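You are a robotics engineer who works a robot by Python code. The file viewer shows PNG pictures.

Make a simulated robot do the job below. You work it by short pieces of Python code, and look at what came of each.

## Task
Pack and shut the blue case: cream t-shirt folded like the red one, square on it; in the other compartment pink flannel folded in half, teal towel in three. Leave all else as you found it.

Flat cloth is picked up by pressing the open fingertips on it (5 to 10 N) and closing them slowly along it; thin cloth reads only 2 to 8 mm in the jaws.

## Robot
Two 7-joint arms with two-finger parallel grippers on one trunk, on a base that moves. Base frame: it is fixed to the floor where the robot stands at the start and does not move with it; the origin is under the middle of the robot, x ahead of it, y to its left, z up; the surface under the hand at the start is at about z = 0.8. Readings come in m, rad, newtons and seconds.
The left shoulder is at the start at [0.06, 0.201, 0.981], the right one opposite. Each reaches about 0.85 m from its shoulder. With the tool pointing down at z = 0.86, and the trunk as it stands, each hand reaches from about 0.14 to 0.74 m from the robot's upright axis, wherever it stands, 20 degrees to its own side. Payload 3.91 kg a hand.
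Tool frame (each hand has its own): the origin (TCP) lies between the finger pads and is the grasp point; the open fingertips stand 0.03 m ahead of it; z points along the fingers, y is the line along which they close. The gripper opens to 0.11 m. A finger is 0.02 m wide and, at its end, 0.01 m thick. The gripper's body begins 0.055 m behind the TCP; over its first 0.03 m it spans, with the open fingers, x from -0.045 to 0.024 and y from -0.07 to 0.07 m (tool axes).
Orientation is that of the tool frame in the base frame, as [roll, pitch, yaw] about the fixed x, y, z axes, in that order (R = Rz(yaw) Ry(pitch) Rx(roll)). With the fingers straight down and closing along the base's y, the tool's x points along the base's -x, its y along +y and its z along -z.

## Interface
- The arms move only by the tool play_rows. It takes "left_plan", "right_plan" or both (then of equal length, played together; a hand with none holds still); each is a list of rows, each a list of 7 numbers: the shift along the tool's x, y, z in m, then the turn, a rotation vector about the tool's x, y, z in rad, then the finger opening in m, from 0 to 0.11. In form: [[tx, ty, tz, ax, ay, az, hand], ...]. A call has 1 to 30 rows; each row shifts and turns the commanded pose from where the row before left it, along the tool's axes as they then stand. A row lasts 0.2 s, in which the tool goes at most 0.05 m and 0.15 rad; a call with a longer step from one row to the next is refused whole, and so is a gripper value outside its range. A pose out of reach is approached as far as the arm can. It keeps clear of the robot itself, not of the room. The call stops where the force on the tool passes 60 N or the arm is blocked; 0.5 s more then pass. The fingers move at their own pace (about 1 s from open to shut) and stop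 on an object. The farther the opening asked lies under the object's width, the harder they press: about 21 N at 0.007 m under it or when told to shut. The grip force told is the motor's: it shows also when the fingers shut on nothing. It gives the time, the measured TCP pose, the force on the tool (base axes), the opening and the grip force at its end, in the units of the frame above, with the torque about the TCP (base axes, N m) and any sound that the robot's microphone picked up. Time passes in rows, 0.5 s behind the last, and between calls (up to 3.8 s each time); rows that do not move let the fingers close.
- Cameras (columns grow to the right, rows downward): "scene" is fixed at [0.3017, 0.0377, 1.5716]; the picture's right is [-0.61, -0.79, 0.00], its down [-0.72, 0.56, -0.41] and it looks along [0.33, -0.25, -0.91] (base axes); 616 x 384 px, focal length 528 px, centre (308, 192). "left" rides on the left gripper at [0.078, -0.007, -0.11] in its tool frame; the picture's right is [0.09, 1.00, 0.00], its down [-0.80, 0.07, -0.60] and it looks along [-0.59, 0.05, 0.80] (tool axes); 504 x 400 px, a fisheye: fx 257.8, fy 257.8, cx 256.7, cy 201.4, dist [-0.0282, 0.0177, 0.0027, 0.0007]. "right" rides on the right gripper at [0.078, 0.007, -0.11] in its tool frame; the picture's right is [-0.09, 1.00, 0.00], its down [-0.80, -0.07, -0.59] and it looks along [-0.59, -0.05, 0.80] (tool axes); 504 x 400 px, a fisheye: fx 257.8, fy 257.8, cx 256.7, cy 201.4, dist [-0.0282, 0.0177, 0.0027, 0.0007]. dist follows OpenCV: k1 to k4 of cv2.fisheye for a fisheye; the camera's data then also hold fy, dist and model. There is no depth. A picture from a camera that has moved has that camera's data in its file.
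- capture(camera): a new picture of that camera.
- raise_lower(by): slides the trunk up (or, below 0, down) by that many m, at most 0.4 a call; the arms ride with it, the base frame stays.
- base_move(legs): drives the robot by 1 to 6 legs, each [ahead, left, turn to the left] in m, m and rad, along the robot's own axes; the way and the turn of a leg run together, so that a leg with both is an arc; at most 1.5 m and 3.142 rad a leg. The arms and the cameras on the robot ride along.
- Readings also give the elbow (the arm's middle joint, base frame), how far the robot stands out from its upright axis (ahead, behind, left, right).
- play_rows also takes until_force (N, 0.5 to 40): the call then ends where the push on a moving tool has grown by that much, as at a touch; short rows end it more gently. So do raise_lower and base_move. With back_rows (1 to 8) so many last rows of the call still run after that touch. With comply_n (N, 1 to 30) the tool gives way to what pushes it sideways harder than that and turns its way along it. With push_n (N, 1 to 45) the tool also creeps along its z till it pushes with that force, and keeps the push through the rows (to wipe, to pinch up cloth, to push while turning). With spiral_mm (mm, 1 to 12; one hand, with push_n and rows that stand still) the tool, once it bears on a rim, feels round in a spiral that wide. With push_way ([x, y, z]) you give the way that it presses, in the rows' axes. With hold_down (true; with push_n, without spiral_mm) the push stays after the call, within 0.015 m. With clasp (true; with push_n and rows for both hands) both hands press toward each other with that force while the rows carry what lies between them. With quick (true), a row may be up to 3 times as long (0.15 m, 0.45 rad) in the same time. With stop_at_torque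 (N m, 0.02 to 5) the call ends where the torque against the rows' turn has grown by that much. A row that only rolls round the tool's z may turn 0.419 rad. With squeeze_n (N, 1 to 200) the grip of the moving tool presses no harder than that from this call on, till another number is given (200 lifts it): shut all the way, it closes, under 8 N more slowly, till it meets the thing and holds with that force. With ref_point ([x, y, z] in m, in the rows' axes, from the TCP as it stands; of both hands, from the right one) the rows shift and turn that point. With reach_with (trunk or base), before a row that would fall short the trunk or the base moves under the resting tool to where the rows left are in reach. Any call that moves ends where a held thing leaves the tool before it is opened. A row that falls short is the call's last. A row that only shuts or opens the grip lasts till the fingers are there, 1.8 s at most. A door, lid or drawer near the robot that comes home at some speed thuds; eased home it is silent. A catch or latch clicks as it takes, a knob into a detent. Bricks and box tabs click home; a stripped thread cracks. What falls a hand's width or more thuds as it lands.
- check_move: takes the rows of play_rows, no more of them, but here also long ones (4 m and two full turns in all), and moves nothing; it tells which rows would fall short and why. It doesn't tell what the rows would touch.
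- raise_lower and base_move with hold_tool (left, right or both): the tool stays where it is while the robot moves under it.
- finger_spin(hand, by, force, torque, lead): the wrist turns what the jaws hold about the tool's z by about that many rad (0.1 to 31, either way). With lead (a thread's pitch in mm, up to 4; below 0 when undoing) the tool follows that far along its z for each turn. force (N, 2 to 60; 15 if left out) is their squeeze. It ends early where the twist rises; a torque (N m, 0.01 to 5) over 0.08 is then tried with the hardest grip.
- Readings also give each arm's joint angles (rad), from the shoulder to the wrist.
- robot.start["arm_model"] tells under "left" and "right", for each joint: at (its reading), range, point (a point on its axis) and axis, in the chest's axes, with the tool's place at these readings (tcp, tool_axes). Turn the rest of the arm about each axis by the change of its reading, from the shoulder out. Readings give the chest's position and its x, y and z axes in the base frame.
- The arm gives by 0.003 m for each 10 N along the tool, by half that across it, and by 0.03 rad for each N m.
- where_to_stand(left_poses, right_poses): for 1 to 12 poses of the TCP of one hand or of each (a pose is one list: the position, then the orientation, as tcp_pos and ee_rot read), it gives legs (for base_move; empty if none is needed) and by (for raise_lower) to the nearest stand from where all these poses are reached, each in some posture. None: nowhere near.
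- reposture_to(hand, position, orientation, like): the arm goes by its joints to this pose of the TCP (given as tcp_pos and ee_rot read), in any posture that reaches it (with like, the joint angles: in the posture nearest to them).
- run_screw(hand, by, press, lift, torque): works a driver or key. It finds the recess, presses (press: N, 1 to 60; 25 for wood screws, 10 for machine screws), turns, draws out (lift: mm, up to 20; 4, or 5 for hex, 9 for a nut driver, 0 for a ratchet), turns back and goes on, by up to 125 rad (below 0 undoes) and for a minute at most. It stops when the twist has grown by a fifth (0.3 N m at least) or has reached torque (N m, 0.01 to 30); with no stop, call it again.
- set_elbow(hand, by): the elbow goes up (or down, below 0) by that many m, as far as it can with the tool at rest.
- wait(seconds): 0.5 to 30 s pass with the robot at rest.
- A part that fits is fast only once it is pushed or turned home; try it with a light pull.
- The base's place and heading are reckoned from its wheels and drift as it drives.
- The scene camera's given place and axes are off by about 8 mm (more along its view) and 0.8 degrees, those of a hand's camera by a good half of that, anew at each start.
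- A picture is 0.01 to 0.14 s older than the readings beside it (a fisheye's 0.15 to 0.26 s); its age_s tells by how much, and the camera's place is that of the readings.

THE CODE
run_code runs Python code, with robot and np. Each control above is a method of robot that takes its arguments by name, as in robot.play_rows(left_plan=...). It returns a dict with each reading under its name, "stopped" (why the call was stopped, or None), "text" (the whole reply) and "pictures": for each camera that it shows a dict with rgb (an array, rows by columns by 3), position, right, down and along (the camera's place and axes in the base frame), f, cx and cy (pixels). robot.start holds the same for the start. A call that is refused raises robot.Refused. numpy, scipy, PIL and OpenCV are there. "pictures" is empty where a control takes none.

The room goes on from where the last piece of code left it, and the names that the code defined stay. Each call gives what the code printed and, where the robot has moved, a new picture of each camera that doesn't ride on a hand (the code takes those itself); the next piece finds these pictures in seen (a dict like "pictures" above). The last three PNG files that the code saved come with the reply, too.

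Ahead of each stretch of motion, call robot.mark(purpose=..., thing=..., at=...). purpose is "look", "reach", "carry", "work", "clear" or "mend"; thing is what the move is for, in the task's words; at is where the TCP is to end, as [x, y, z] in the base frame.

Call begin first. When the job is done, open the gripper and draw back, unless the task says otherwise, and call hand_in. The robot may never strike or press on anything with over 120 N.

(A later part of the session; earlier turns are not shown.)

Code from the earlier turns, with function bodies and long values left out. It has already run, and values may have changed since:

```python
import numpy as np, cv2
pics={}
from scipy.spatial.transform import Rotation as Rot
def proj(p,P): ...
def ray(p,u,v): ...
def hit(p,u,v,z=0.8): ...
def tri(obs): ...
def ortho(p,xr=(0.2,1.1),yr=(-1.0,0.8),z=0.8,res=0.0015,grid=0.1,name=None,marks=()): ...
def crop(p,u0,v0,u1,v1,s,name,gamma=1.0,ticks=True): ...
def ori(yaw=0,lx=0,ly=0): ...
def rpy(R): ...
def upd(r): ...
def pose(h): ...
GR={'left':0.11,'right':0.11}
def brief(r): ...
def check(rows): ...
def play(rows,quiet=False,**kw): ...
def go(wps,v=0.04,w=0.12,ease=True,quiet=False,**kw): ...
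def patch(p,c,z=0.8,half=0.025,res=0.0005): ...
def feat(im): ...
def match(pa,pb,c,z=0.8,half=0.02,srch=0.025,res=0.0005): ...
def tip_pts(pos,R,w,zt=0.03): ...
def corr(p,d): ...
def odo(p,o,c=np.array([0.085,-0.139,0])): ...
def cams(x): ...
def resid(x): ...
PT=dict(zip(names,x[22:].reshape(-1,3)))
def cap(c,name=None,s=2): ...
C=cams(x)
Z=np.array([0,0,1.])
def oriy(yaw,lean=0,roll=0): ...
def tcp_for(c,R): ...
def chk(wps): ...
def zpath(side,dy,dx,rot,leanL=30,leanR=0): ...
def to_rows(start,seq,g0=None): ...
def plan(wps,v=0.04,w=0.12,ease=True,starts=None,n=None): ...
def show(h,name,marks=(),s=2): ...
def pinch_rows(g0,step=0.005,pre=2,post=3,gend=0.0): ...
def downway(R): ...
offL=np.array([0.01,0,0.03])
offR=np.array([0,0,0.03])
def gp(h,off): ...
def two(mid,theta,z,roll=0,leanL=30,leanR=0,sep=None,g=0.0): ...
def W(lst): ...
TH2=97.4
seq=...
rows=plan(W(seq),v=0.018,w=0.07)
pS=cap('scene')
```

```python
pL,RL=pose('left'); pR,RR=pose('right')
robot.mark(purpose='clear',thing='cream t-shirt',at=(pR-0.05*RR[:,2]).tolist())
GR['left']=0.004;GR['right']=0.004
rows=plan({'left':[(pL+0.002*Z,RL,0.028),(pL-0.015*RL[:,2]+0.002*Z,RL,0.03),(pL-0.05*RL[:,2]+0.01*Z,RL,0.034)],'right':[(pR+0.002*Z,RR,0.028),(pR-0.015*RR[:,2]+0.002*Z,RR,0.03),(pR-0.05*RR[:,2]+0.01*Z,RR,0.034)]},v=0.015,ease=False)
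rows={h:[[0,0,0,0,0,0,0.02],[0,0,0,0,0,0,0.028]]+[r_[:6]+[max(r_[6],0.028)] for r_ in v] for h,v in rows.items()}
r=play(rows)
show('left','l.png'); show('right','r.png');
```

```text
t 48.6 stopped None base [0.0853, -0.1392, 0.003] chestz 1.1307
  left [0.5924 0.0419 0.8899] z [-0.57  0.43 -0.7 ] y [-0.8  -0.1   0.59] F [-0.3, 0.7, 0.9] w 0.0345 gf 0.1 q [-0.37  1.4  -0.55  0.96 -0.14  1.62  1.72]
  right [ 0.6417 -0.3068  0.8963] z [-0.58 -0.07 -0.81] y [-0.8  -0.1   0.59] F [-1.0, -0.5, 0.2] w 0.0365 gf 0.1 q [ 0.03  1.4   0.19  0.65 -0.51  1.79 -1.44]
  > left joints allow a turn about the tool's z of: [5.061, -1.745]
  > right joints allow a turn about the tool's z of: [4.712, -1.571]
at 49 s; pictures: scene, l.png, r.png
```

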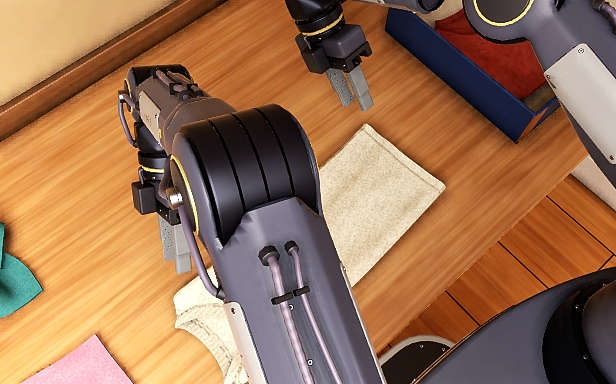

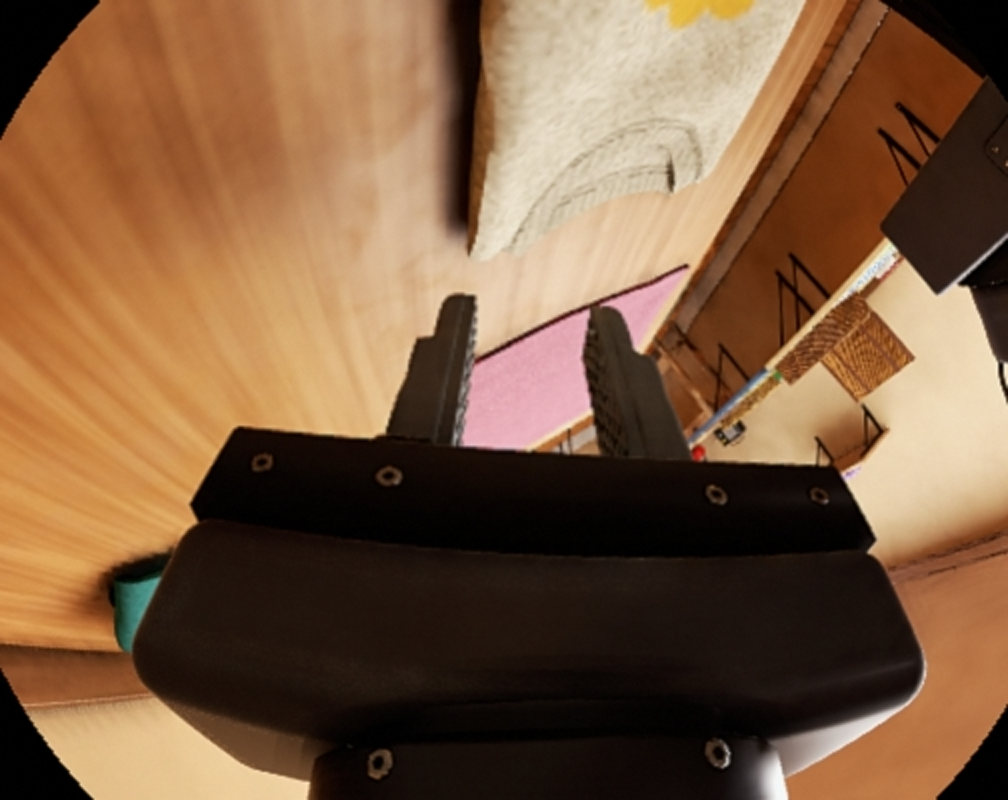

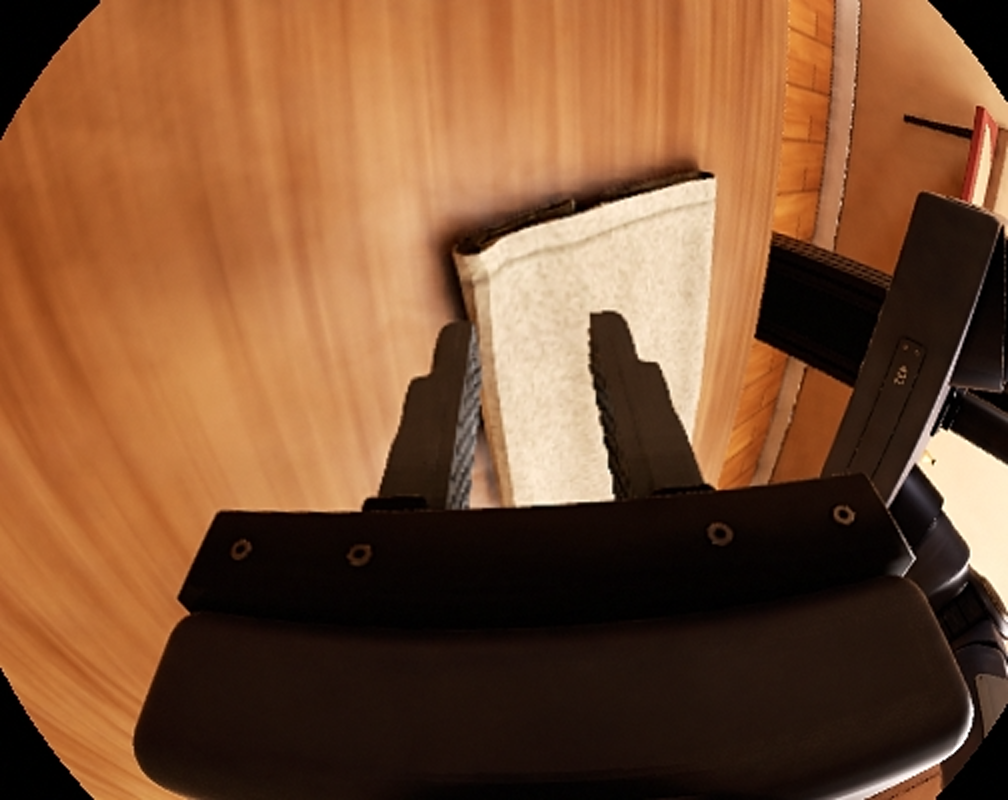

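```python
pS=cap('scene')
ortho(pS,xr=(0.3,0.7),yr=(-0.42,0.2),z=0.812,res=0.0006,grid=0.05,name='a.png')
print('hem far',tri([(pS,366,124),(pics['right'],228,126)]))
print('hem near',tri([(pS,445.5,187.5),(pics['right'],357.5,88)]))
print('collar tip',tri([(pS,174,326),(pics['left'],262,127)]),'shoulder',tri([(pS,174,297),(pics['left'],237,129)]))
print('collar tip2',hit(pics['left'],336,96,0.812))
ortho(pics['left'],xr=(0.3,0.7),yr=(-0.42,0.2),z=0.812,res=0.0006,grid=0.05,name='b.png');
```

```text
hem far (array([ 0.61486007, -0.32404875,  0.80812586]), array([0.001, 0.001]))
hem near (array([ 0.44747285, -0.35016953,  0.8098999 ]), array([0.0009, 0.0009]))
collar tip (array([0.52231163, 0.10428412, 0.80592504]), array([0.0015, 0.0015])) shoulder (array([0.55689524, 0.08332794, 0.81256051]), array([0.0001, 0.0001]))
collar tip2 [0.42924342 0.0813076  0.812     ]
at 49 s; pictures: a.png, b.png
```

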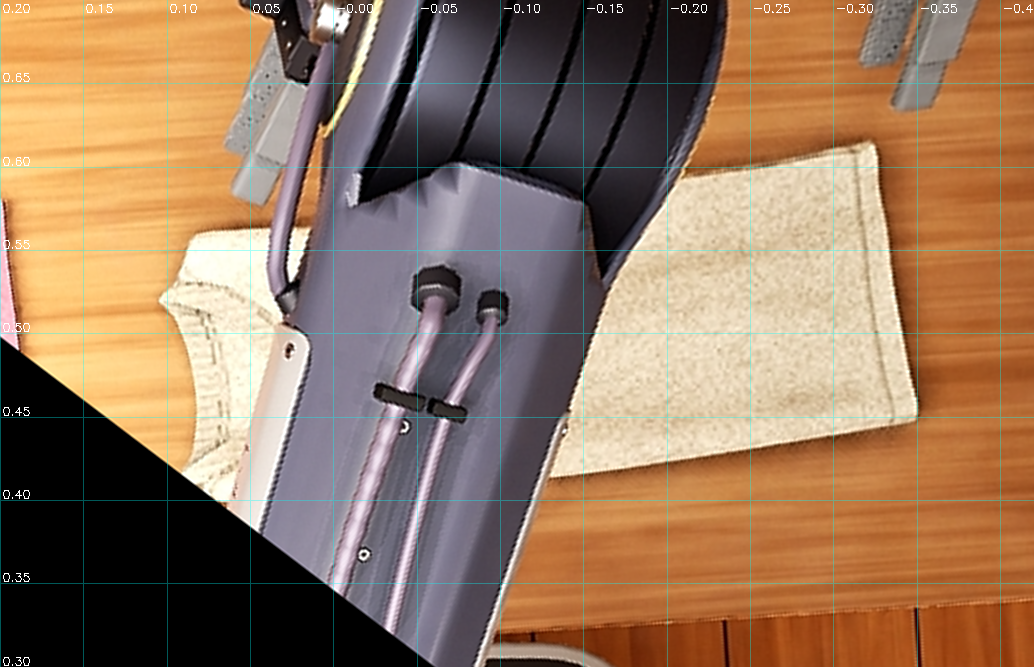

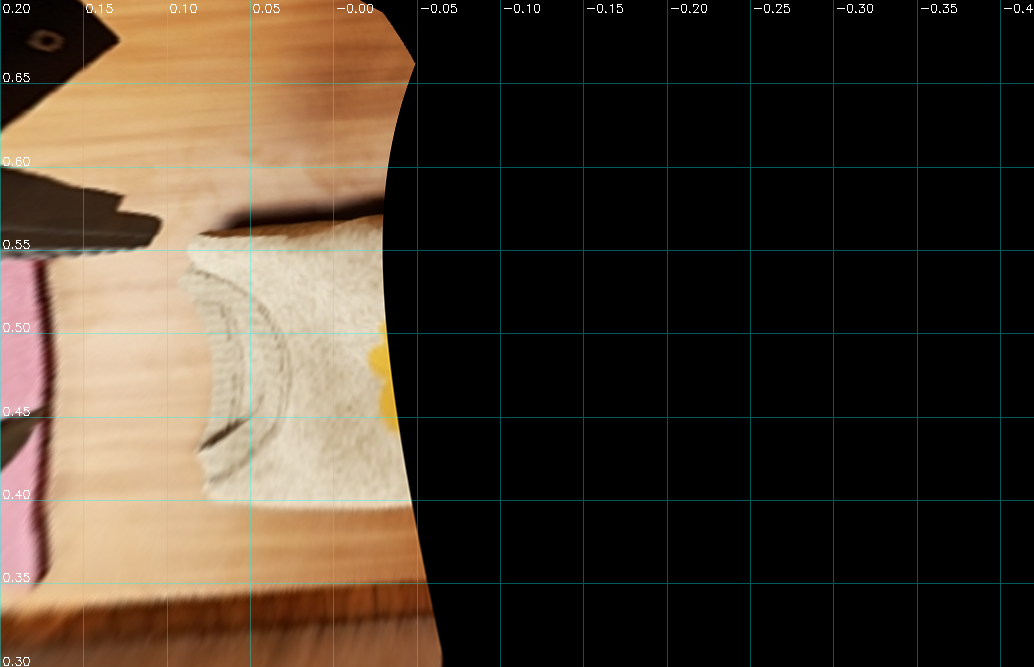

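```python
a=np.radians(98); U2=np.array([np.cos(a),np.sin(a),0]); V2=np.array([-np.sin(a),np.cos(a),0])
M=np.array([0.531,-0.337,0.809])+0.208*U2
cL=M+0.070*V2; cR=M-0.070*V2
RL=oriy(8,16); RR=oriy(188,16)
pL=tcp_for(cL,RL); pR=tcp_for(cR,RR); print(pL,pR)
rows=plan({'left':[([0.51,-0.03,0.93],oriy(50,22,12),0.05),(pL+0.05*Z,RL,0.06)],'right':[([0.62,-0.23,0.93],oriy(140,10,15),0.05),(pR+0.05*Z,RR,0.06)]},w=0.13)
check(rows)
chk({'left':[([0.51,-0.03,0.93],oriy(50,22,12),0.05),(pL+0.05*Z,RL,0.06),(pL,RL,0.06),(pL+0.24*Z,RL,0.0)],'right':[([0.62,-0.23,0.93],oriy(140,10,15),0.05),(pR+0.05*Z,RR,0.06),(pR,RR,0.06),(pR+0.24*Z,RR,0.0)]});
```

```text
[ 0.43406365 -0.14057938  0.84059422] [ 0.57004034 -0.1214691   0.84059422]
check(15 rows): every row is in reach
every row is in reach
at 49 s; pictures: scene
```

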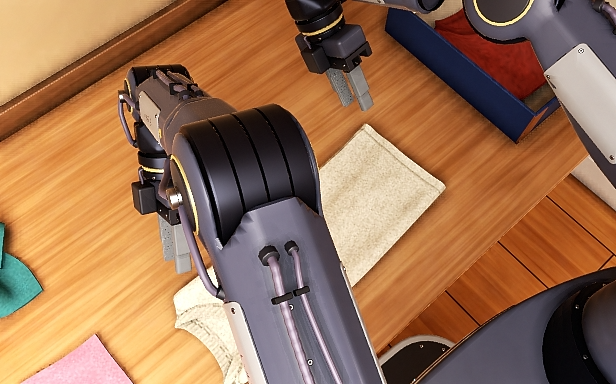

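```python
robot.mark(purpose='reach',thing='cream t-shirt',at=pR.tolist())
r=play(rows)
mk=[c+s*0.03*U2 for c in (cL,cR) for s in(-1,0,1)]
show('left','l.png',mk); show('right','r.png',mk)
ortho(pics['left'],xr=(0.33,0.68),yr=(-0.42,0.2),z=0.81,res=0.0006,grid=0.05,name='b.png',marks=mk);
```

```text
t 52.1 stopped None base [0.0853, -0.1392, 0.003] chestz 1.1294
  left [ 0.435  -0.1411  0.8912] z [ 0.27  0.04 -0.96] y [-0.14  0.99  0.  ] F [-0.5, -0.5, -0.3] w 0.0604 gf 0.1 q [-1.06  1.01 -0.43  2.13 -0.69  0.17  1.59]
  right [ 0.5703 -0.1239  0.8891] z [-0.27 -0.04 -0.96] y [ 0.14 -0.99  0.01] F [-0.4, 0.3, -0.4] w 0.0594 gf 0.1 q [-0.1   1.27  0.53  1.25 -0.79  1.28 -2.38]
  > left joints allow a turn about the tool's z of: [5.061, -3.316]
  > right joints allow a turn about the tool's z of: [4.887, -0.698]
at 52 s; pictures: scene, l.png, r.png, b.png
```

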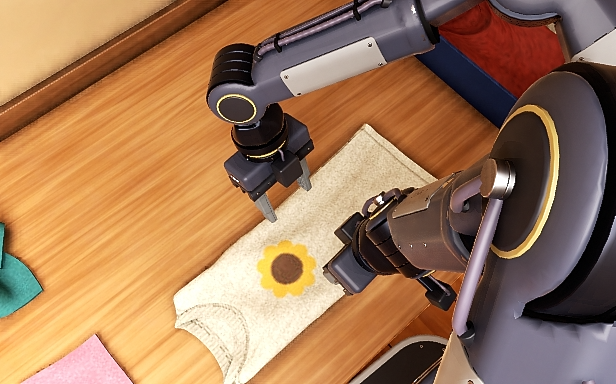

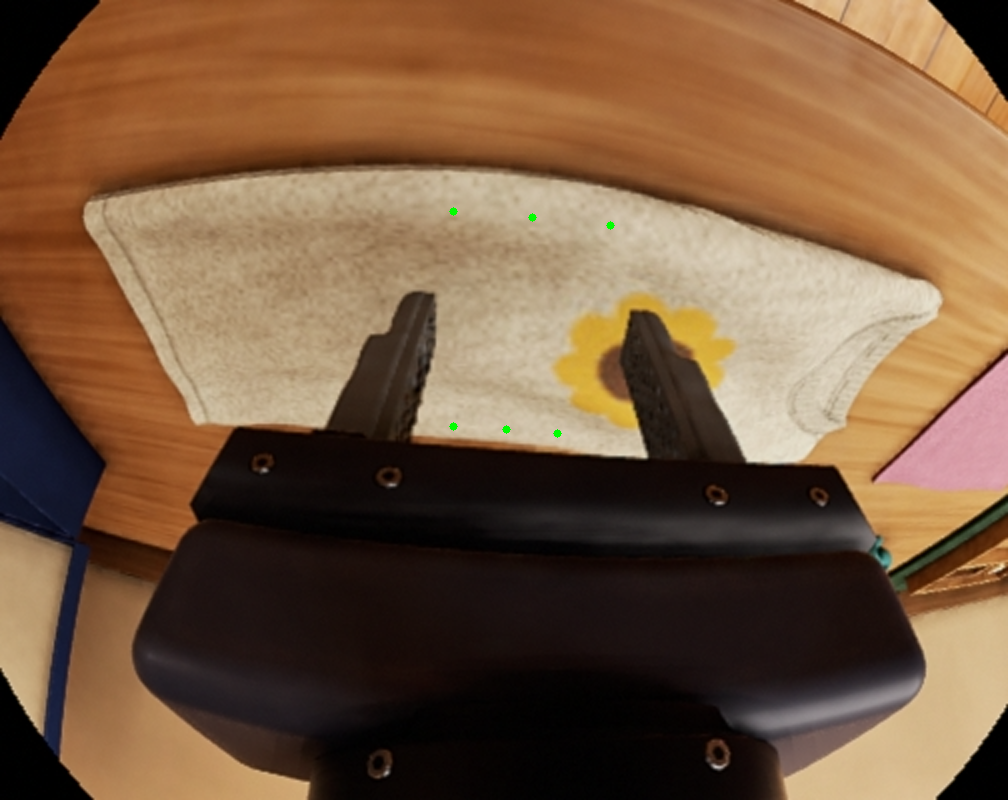

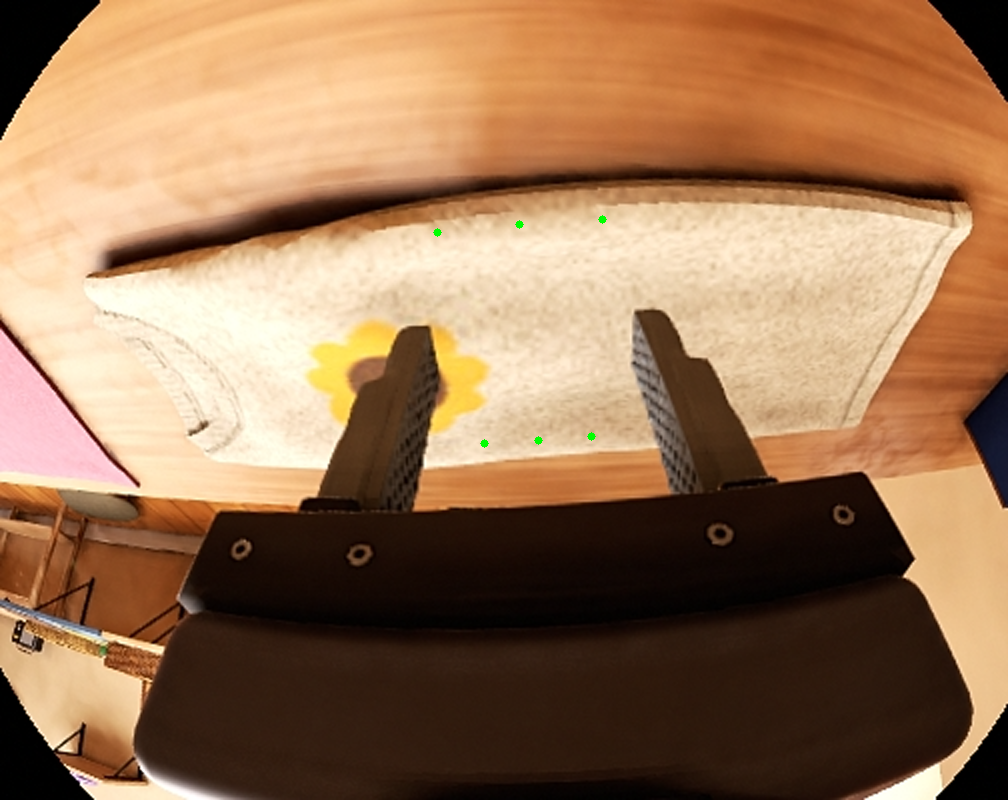

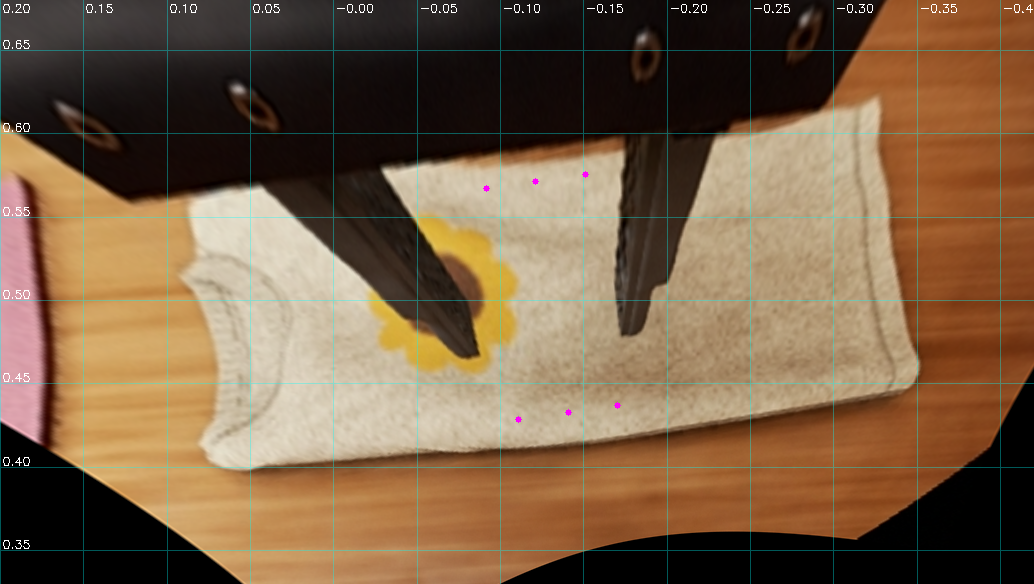

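```python
robot.mark(purpose='reach',thing='cream t-shirt',at=pR.tolist())
r=go({'left':[(pL-0.004*Z,RL,0.06)],'right':[(pR-0.004*Z,RR,0.06)]},v=0.012,ease=True)
pr=pinch_rows(0.06,step=0.006,pre=2,post=3)
r=play({'left':pr,'right':pr},push_n=7,push_way=downway(RL))
show('left','l.png'); show('right','r.png');
```

```text
t 53.6 stopped None base [0.0853, -0.1392, 0.003] chestz 1.1295
  left [ 0.4327 -0.1395  0.8358] z [ 0.27  0.04 -0.96] y [-0.14  0.99 -0.  ] F [0.5, 0.0, 1.6] w 0.0604 gf 0.1 q [-1.11  1.23 -0.5   2.1  -0.64 -0.02  1.64]
  right [ 0.569  -0.1222  0.8357] z [-0.28 -0.04 -0.96] y [ 0.14 -0.99 -0.  ] F [-0.2, -0.4, 0.8] w 0.0594 gf 0.4 q [-0.08  1.38  0.49  1.21 -0.82  1.21 -2.4 ]
  > left joints allow a turn about the tool's z of: [4.189, -3.665]
  > right joints allow a turn about the tool's z of: [4.014, -0.698]
t 64.7 stopped None base [0.0853, -0.1392, 0.003] chestz 1.1295
  left [ 0.4331 -0.1402  0.8352] z [ 0.27  0.03 -0.96] y [-0.14  0.99 -0.01] F [-0.1, -0.2, 6.5] w 0.0084 gf 8.3 q [-1.1   1.24 -0.5   2.09 -0.64 -0.03  1.63]
  right [ 0.571  -0.1206  0.8342] z [-0.28 -0.03 -0.96] y [ 0.14 -0.99 -0.01] F [-1.0, 0.3, 6.8] w 0.0075 gf 20.3 q [-0.08  1.38  0.49  1.2  -0.82  1.2  -2.4 ]
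  > left_mean force: [0.72, -0.3, 6.85]
  > right_mean force: [-0.31, -0.09, 6.68]
  > left joints allow a turn about the tool's z of: [3.84, -3.665]
  > right joints allow a turn about the tool's z of: [4.014, -0.698]
at 65 s; pictures: scene, l.png, r.png
```

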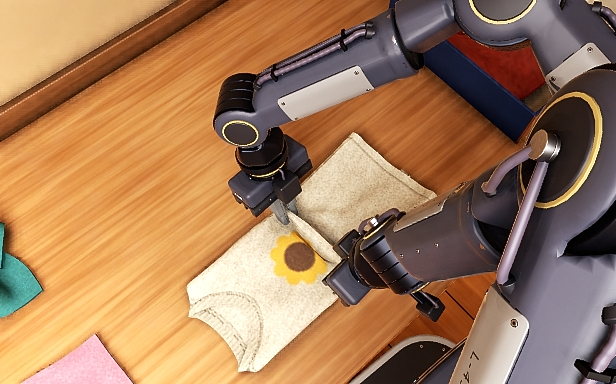

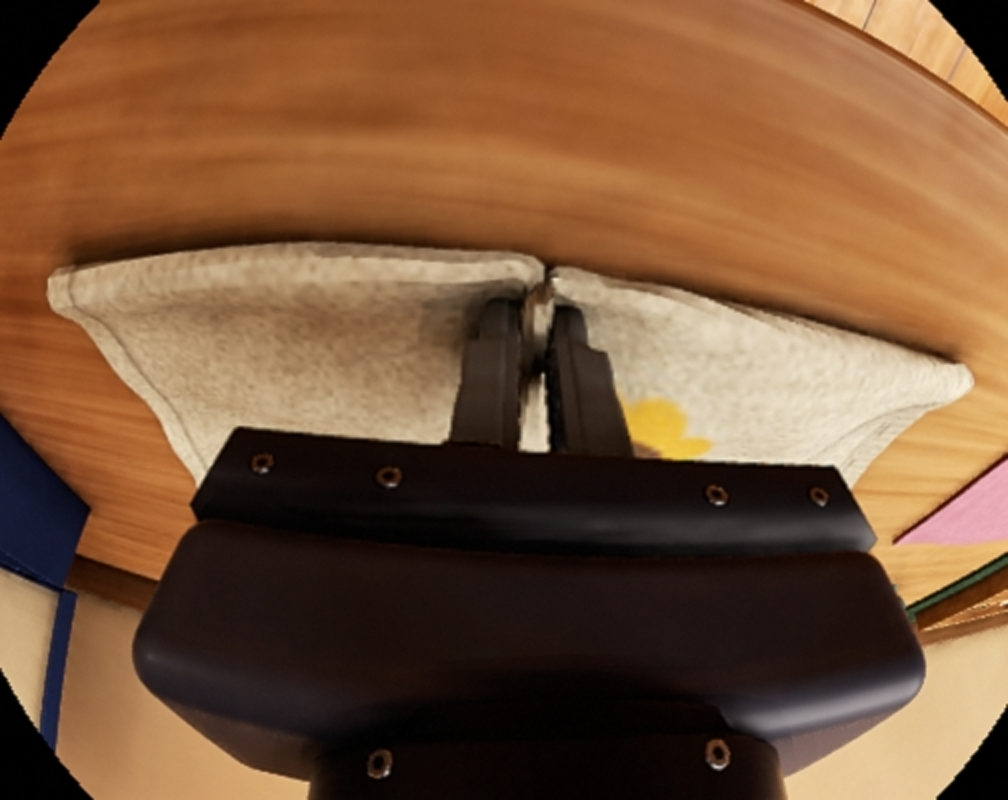

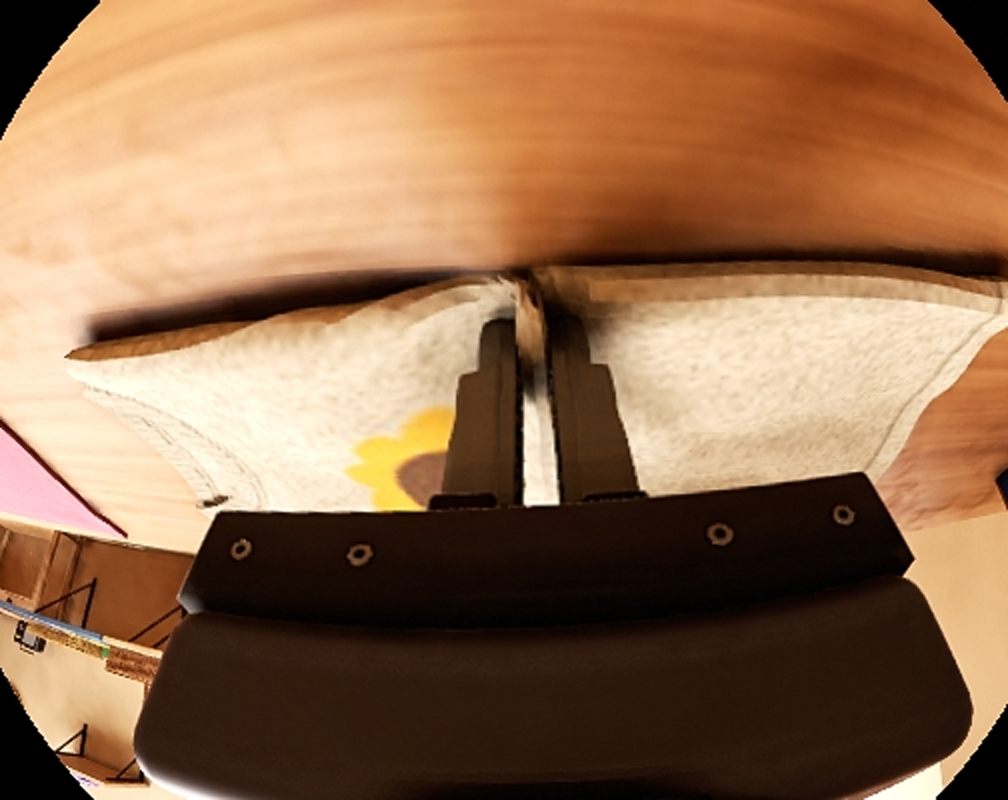

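```python
off=np.array([0.01,0,0.03])
gL=gp('left',off); gR=gp('right',off); SEP2=np.linalg.norm((gL-gR)[:2]); mid=(gL+gR)/2; print(gL,gR,SEP2,mid)
def pair(mid,theta,z,tilt=0,lean=16,sep=None,g=0.0,off=off):
    """hands side by side across direction theta; closing along theta; tilt>0: fingers point along +theta"""
    a=np.radians(theta); u=np.array([np.cos(a),np.sin(a),0]); v=np.array([-np.sin(a),np.cos(a),0]); sep=sep or SEP2
    m=np.array([mid[0],mid[1],z]); T=Rot.from_rotvec(-v*np.radians(tilt)).as_matrix()
    RL=T@oriy(theta-90,lean); RR=T@oriy(theta+90,lean)
    return (m+v*sep/2-RL@off,RL,g),(m-v*sep/2-RR@off,RR,g)
seq=[pair(mid,98,0.90),pair(mid+[0.005,0,0],97,1.02),pair((0.53,-0.17),60,1.10),pair((0.56,-0.25),4.4,1.12)]
rows=plan(W(seq),v=0.028,w=0.1); check(rows)
```

```text
[ 0.43183403 -0.14067248  0.80360611] [ 0.57208439 -0.12018915  0.80259849] 0.1417382515534612 [ 0.50195921 -0.13043081  0.8031023 ]
check(28 rows): every row is in reach
at 65 s; pictures: scene
```

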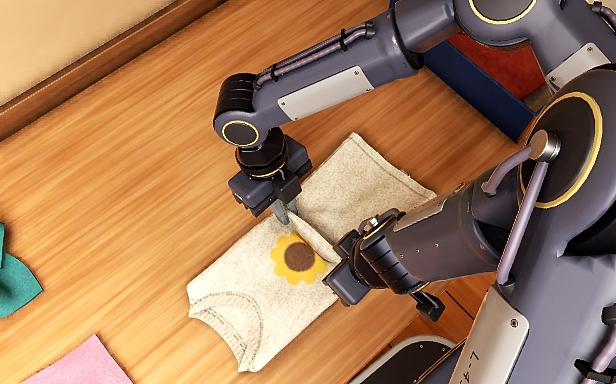

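```python
robot.mark(purpose='carry',thing='cream t-shirt',at=seq[-1][1][0].tolist())
r=play(rows)
show('left','l.png'); show('right','r.png');
```

```text
t 70.8 stopped None base [0.0853, -0.1392, 0.003] chestz 1.1294
  left [ 0.5548 -0.1825  1.1495] z [ 0.02 -0.27 -0.96] y [1.   0.08 0.  ] F [0.5, -0.1, -0.9] w 0.0074 gf 6.1 q [-0.43  0.62  0.22  1.42 -0.22  1.14 -0.8 ]
  right [ 0.5638 -0.3193  1.1504] z [-0.02  0.27 -0.96] y [-1.   -0.08 -0.  ] F [-0.2, -0.7, 0.2] w 0.007 gf 18.1 q [ 0.2   0.39  0.4   1.51 -0.23  1.3  -1.4 ]
  > left joints allow a turn about the tool's z of: [2.618, -4.538]
  > right joints allow a turn about the tool's z of: [4.712, -2.269]
at 72 s; pictures: scene, l.png, r.png
```

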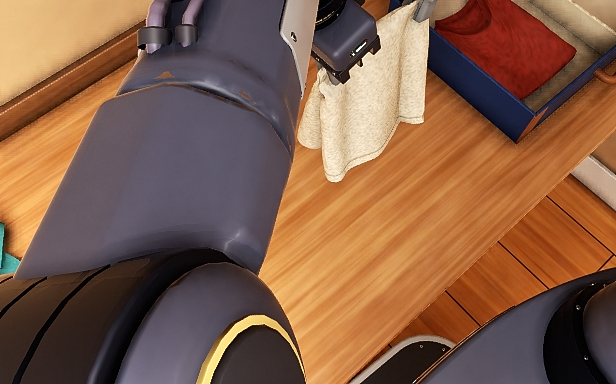

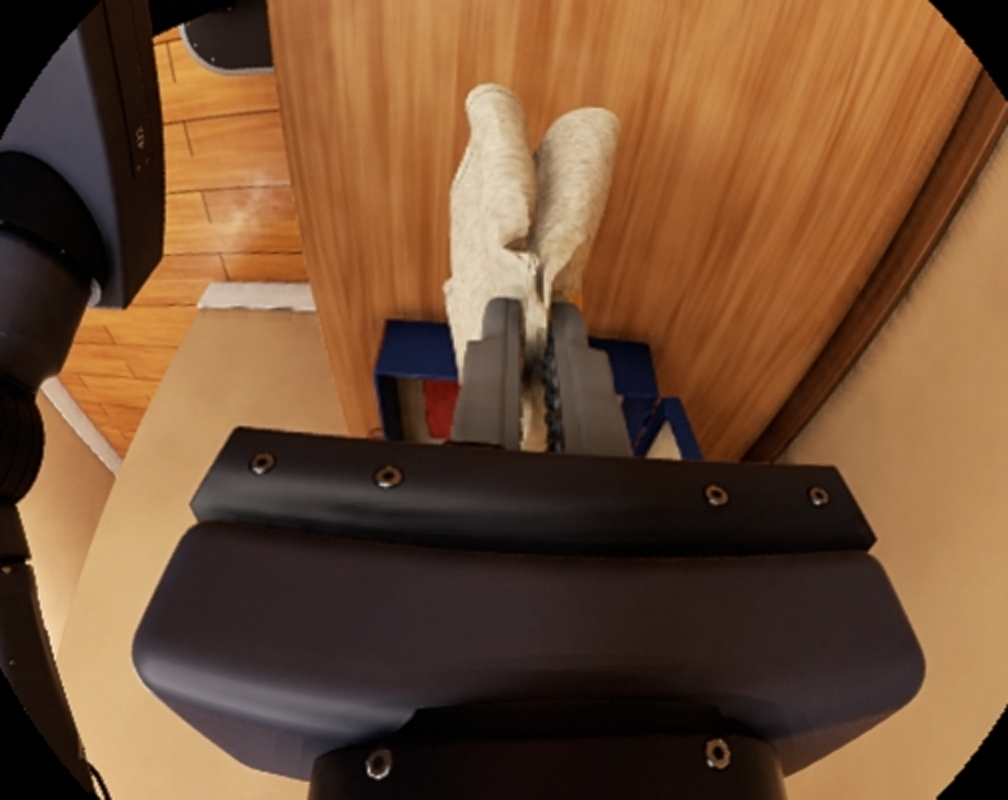

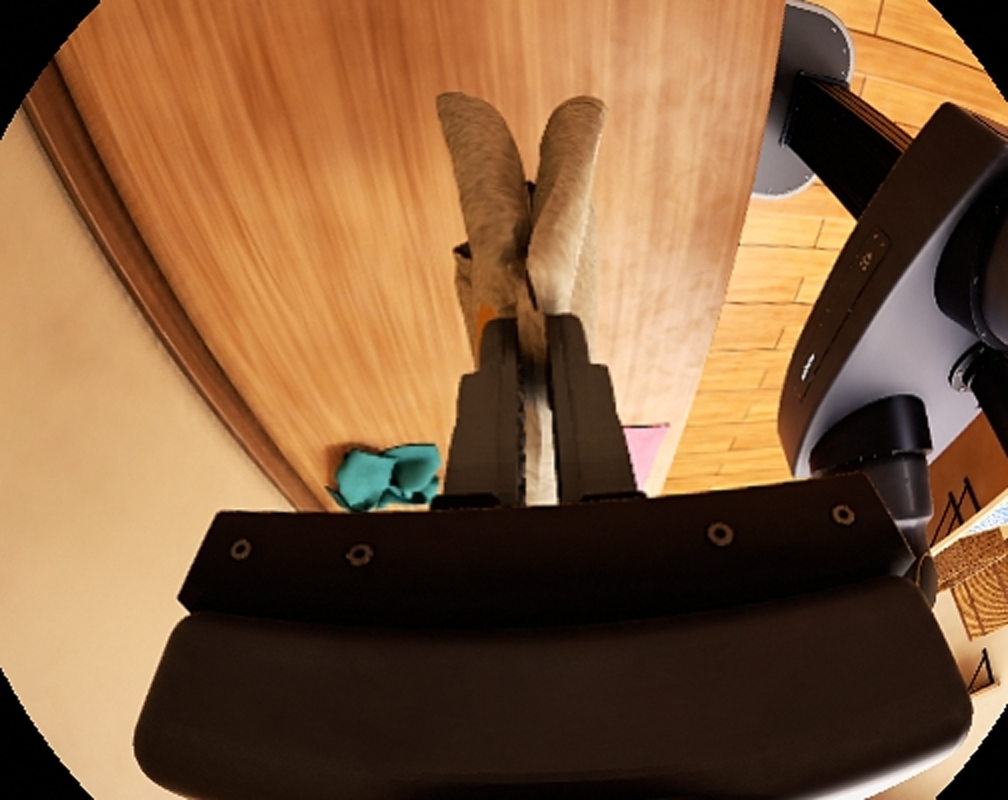

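```python
pS=cap('scene')
gL=gp('left',off); gR=gp('right',off); print(gL,gR)
print('hem L',tri([(pS,334,181),(pics['left'],245,43)]))
print('hem R',tri([(pS,421,122),(pics['right'],296,50)]))
print('shoulder L',tri([(pS,303,147),(pics['left'],304,57)]))
for uv in [(219,49),(240,51),(280,53),(301,51)]: print(uv,hit(pics['right'],*uv,0.935).round(3))
for uv in [(234,48),(258,48),(285,56),(309,60)]: print(uv,hit(pics['left'],*uv,0.935).round(3))
picLid1=pics['left']
crop(pS,280,0,450,200,4,'a.png')
crop(pics['left'],170,140,380,240,5,'b.png',0.7)
# lid edge: hinge and right rim
print('lid rim (left cam)',[hit(pics['left'],*uv,0.88).round(3) for uv in [(329,198),(341,200)]])
def onplane(p,u,v,n,d):
    r_=ray(p,u,v); n=np.array(n,float); return p['position']+r_*(d-n@p['position'])/(n@r_)
nv=np.array([-np.sin(np.radians(3.1)),np.cos(np.radians(3.1)),0]); dl=nv@PT['cFLb']; dr=nv@PT['cFRt']
print('left side',[onplane(pics['left'],*uv,nv,dl).round(3) for uv in [(329,198),(341,199),(351,229),(342,229),(326,172),(193,161),(188,187)]])
print('right side',[onplane(C['R0'],*uv,nv,dr).round(3) for uv in [(47,299),(36,340),(26.5,374)]])
print('right side',[onplane(C['R1'],*uv,nv,dr).round(3) for uv in [(58,287),(44,335),(33,382)]])
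```

```text
[ 0.55479446 -0.18104969  1.1179105 ] [ 0.56399827 -0.32076658  1.11881187]
hem L (array([ 0.52783189, -0.18076469,  0.9125611 ]), array([0.0011, 0.0011]))
hem R (array([ 0.51881529, -0.32572462,  0.93760624]), array([0.0018, 0.0018]))
shoulder L (array([ 0.61285857, -0.19413882,  0.87584966]), array([0.0019, 0.0019]))
(219, 49) [ 0.608 -0.325  0.935]
(240, 51) [ 0.584 -0.322  0.935]
(280, 53) [ 0.538 -0.319  0.935]
(301, 51) [ 0.514 -0.323  0.935]
(234, 48) [ 0.516 -0.181  0.935]
(258, 48) [ 0.544 -0.177  0.935]
(285, 56) [ 0.577 -0.181  0.935]
(309, 60) [ 0.607 -0.18   0.935]
lid rim (left cam) [array([ 0.759, -0.492,  0.88 ]), array([ 0.79 , -0.493,  0.88 ])]
left side [array([ 0.757, -0.489,  0.883]), array([ 0.787, -0.487,  0.882]), array([ 0.796, -0.486,  0.962]), array([ 0.774, -0.488,  0.964]), array([ 0.763, -0.488,  0.801]), array([ 0.442, -0.506,  0.806]), array([ 0.446, -0.505,  0.887])]
right side [array([ 0.786, -0.956,  0.877]), array([ 0.815, -0.954,  1.01 ]), array([ 0.83 , -0.953,  1.117])]
right side [array([ 0.785, -0.956,  0.88 ]), array([ 0.811, -0.954,  1.011]), array([ 0.832, -0.953,  1.13 ])]
at 72 s; pictures: a.png, b.png
```

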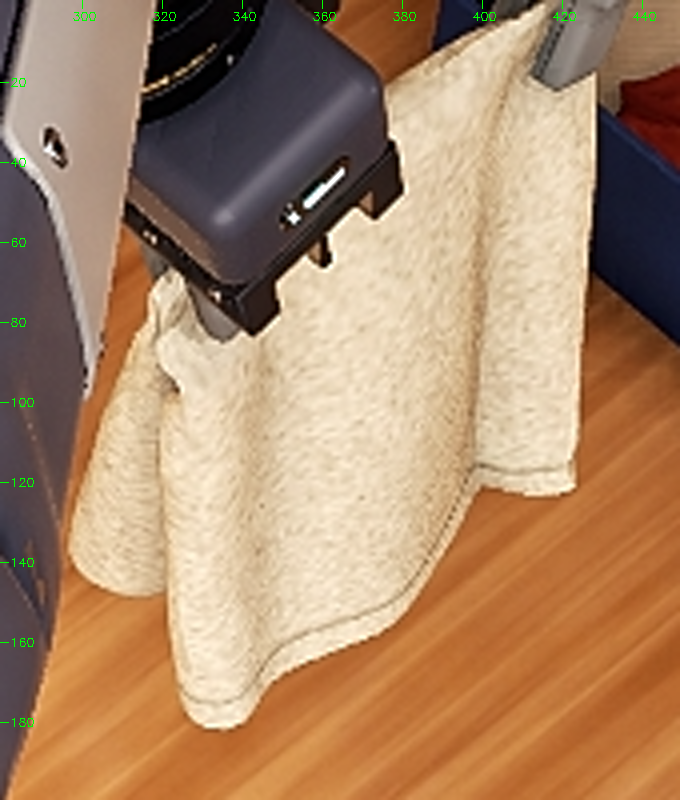

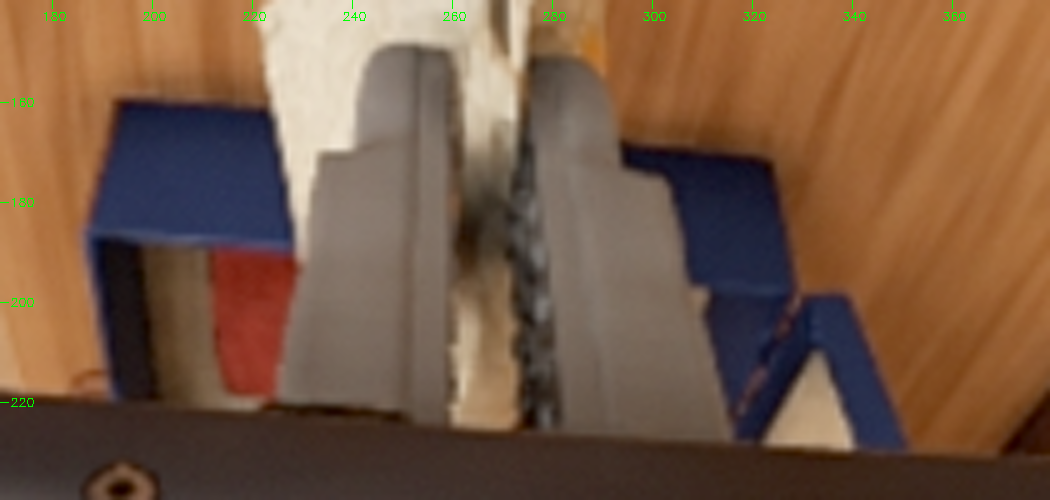

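```python
robot.mark(purpose='carry',thing='cream t-shirt',at=[0.564,-0.69,1.15])
r=upd(robot.base_move(legs=[[0.0,-0.37,0.0]])); brief(r)
show('left','l.png'); show('right','r.png')
ortho(pics['left'],xr=(0.40,0.82),yr=(-0.98,-0.42),z=0.815,res=0.0006,grid=0.05,name='b.png');
```

```text
t 74.0 stopped None base [0.0887, -0.4954, 0.007] chestz 1.1301
  left [ 0.5575 -0.5398  1.1491] z [ 0.02 -0.27 -0.96] y [1.   0.08 0.  ] F [-0.6, -0.4, -0.5] w 0.0074 gf 6.4 q [-0.42  0.62  0.22  1.41 -0.22  1.15 -0.8 ]
  right [ 0.5648 -0.6751  1.1503] z [-0.02  0.27 -0.96] y [-1.   -0.09 -0.  ] F [-0.2, 0.3, -1.0] w 0.007 gf 19.0 q [ 0.2   0.4   0.4   1.51 -0.23  1.3  -1.4 ]
at 75 s; pictures: scene, l.png, r.png, b.png
```

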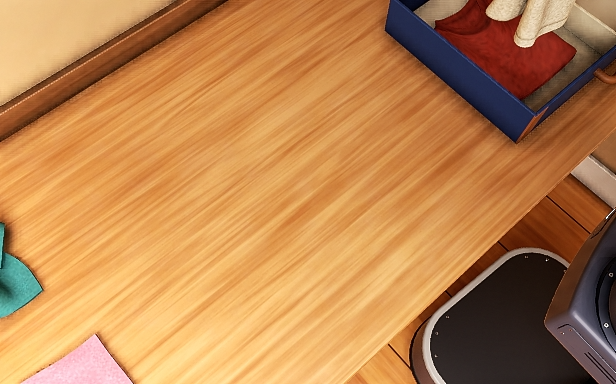

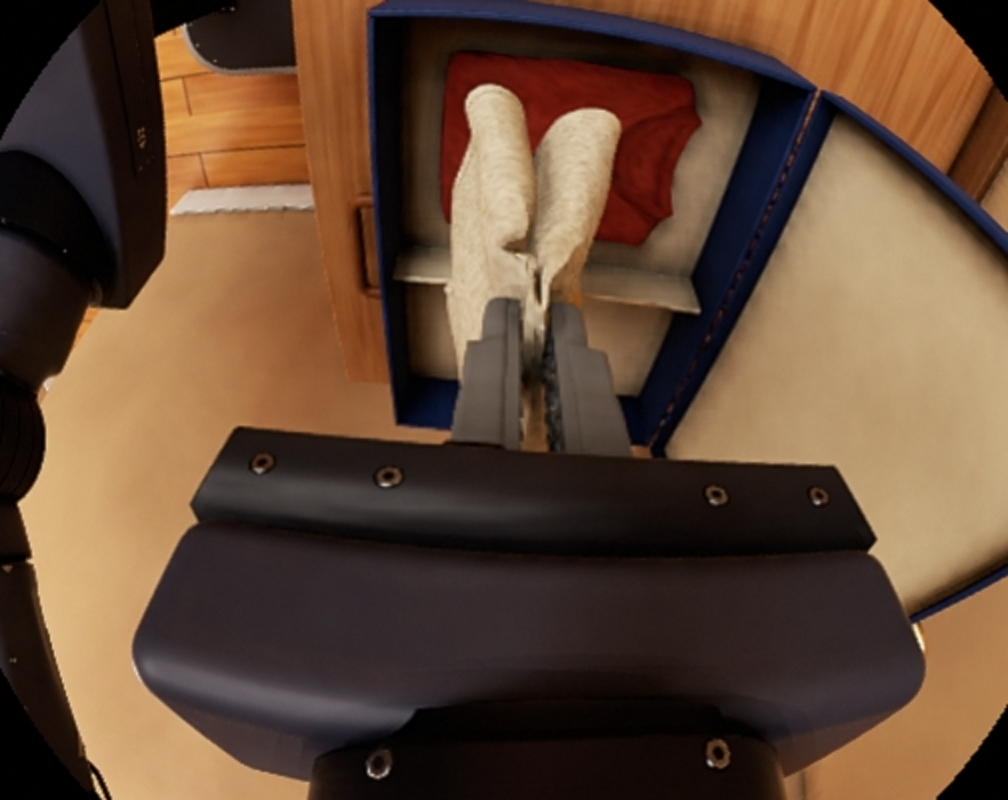

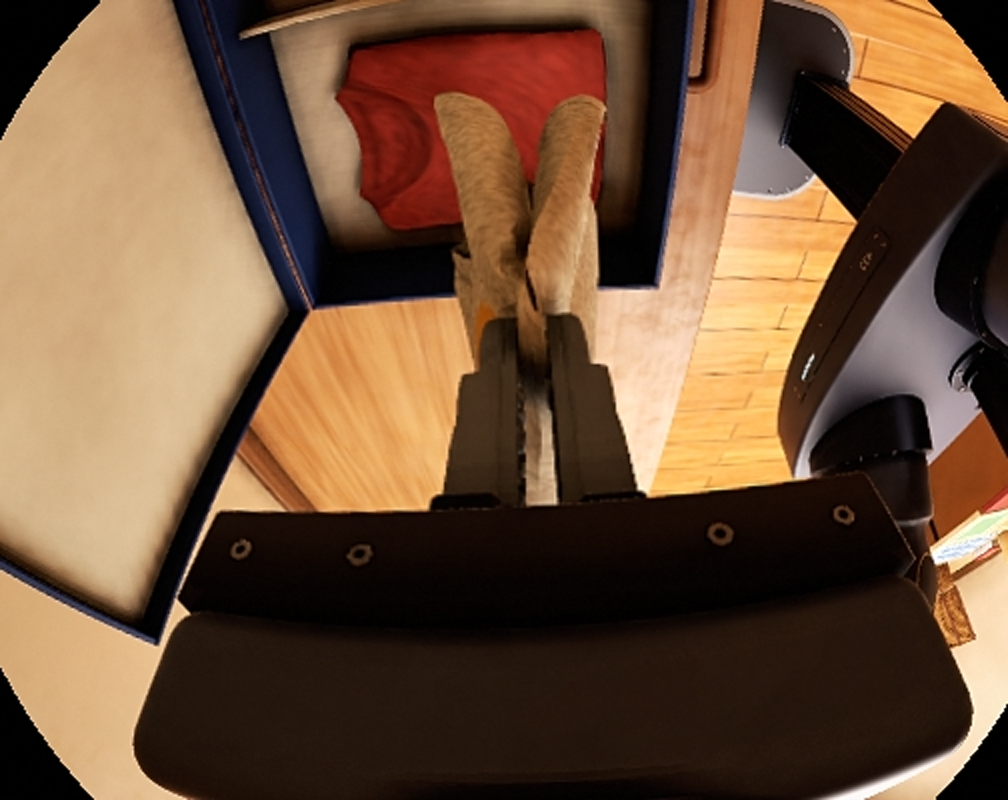

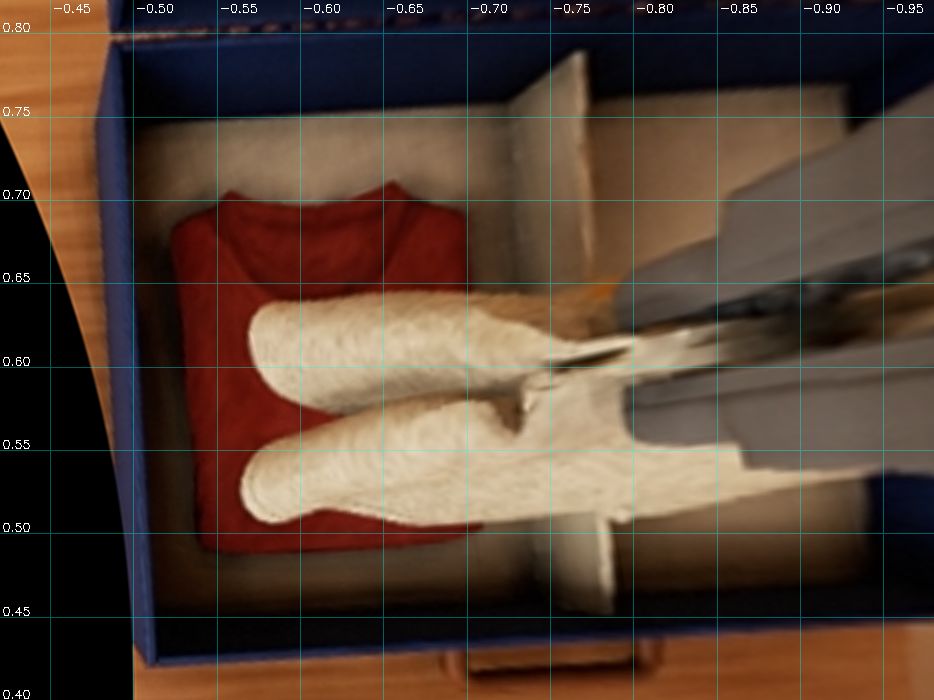

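```python
pl,pr_=pics['left'],pics['right']; picCaseL,picCaseR=pl,pr_
for k,(a,b) in dict(colL=((350.5,61),(180,97)),colR=((336,106),(167.5,49)),shL=((345,39),(194,114)),shR=((319.5,122),(176,24)),hingeL=((408.5,45.5),(155,153)),NLt=((184.5,6),(330,143.5)),divFar=((349,155),(120,18.5))).items():
    print(k,tri([(pl,*a),(pr_,*b)]))
print('lid top-left',hit(pr_,78,321,1.19),onplane(pr_,78,321,nv,dl+0.003))
ortho(pr_,xr=(0.40,0.82),yr=(-0.98,-0.42),z=0.815,res=0.0006,grid=0.05,name='a.png')
crop(pr_,0,150,160,340,5,'b.png',0.6);
```

```text
colL (array([ 0.70372316, -0.55640156,  0.81736234]), array([0.0005, 0.0005]))
colR (array([ 0.71042644, -0.6530162 ,  0.81640145]), array([0.0002, 0.0002]))
shL (array([ 0.68063923, -0.51964207,  0.82187019]), array([0.0005, 0.0005]))
shR (array([ 0.68970932, -0.69558103,  0.81875435]), array([0.0005, 0.0005]))
hingeL (array([ 0.75290064, -0.48092231,  0.88517194]), array([0.0007, 0.0007]))
NLt (array([ 0.43829498, -0.49889337,  0.88559025]), array([0.0026, 0.0026]))
divFar (array([ 0.75890637, -0.72947015,  0.86200226]), array([0.0001, 0.0001]))
lid top-left [ 0.8449467  -0.43084847  1.19      ] [ 0.80425558 -0.48293848  1.1955553 ]
at 75 s; pictures: a.png, b.png
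```

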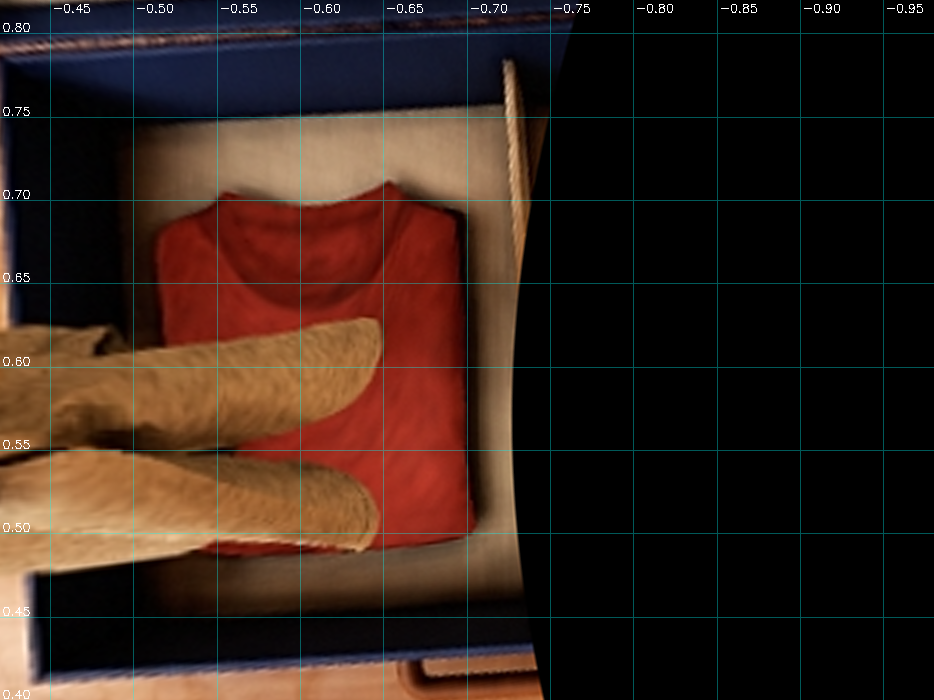

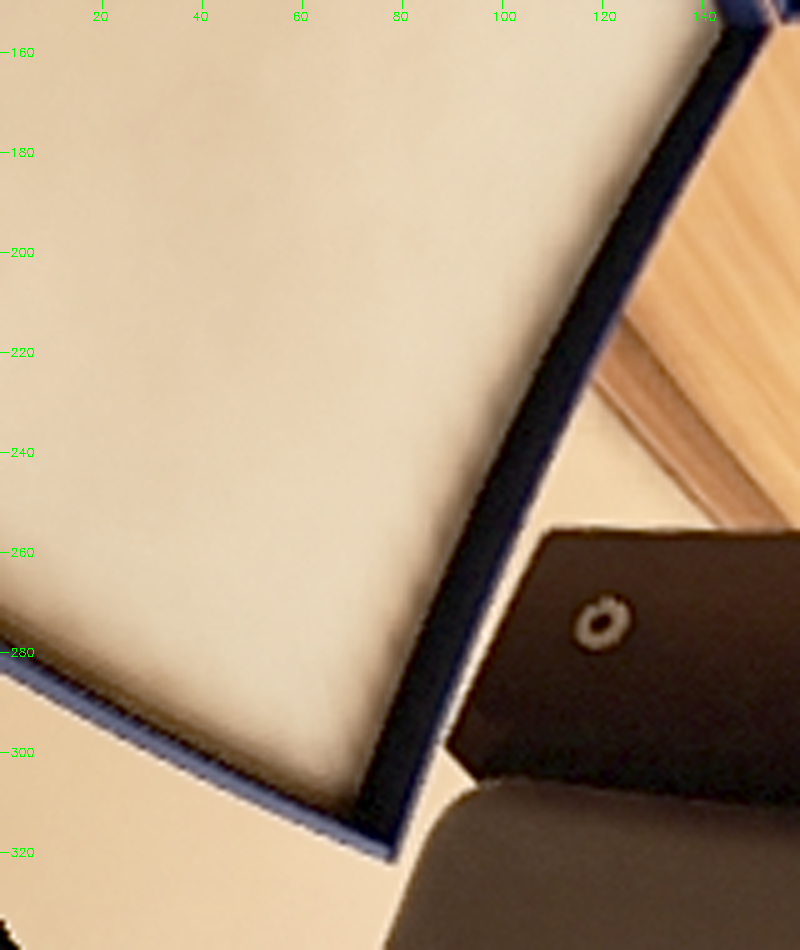

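```python
def cl(x): return (x,-0.622+(x-0.493)*0.0735)
seq=[pair(cl(0.635),4.2,1.075,4),pair(cl(0.69),4.2,1.038,12),pair(cl(0.735),4.2,1.022,18)]
rows=plan(W(seq),v=0.018,w=0.07); check(rows)
robot.mark(purpose='carry',thing='cream t-shirt',at=seq[-1][1][0].tolist())
r=play(rows)
show('left','l.png'); show('right','r.png'); pS=cap('scene'); crop(pS,400,0,616,150,5,'a.png',0.8)
```

```text
check(13 rows): every row is in reach
t 77.7 stopped None base [0.0887, -0.4953, 0.007] chestz 1.13
  left [ 0.7188 -0.5364  1.0516] z [ 0.31 -0.25 -0.92] y [0.95 0.07 0.31] F [-0.8, -1.2, 0.4] w 0.0074 gf 6.2 q [-0.35  0.96  0.12  1.13 -0.4   0.82 -0.96]
  right [ 0.7285 -0.6757  1.0516] z [ 0.28  0.3  -0.91] y [-0.95 -0.07 -0.31] F [-1.1, -0.3, 0.1] w 0.0069 gf 17.9 q [ 0.2   0.79  0.35  1.22 -0.37  0.91 -1.52]
  > left joints allow a turn about the tool's z of: [2.269, -4.712]
  > right joints allow a turn about the tool's z of: [5.236, -1.745]
at 78 s; pictures: scene, l.png, r.png, a.png
```

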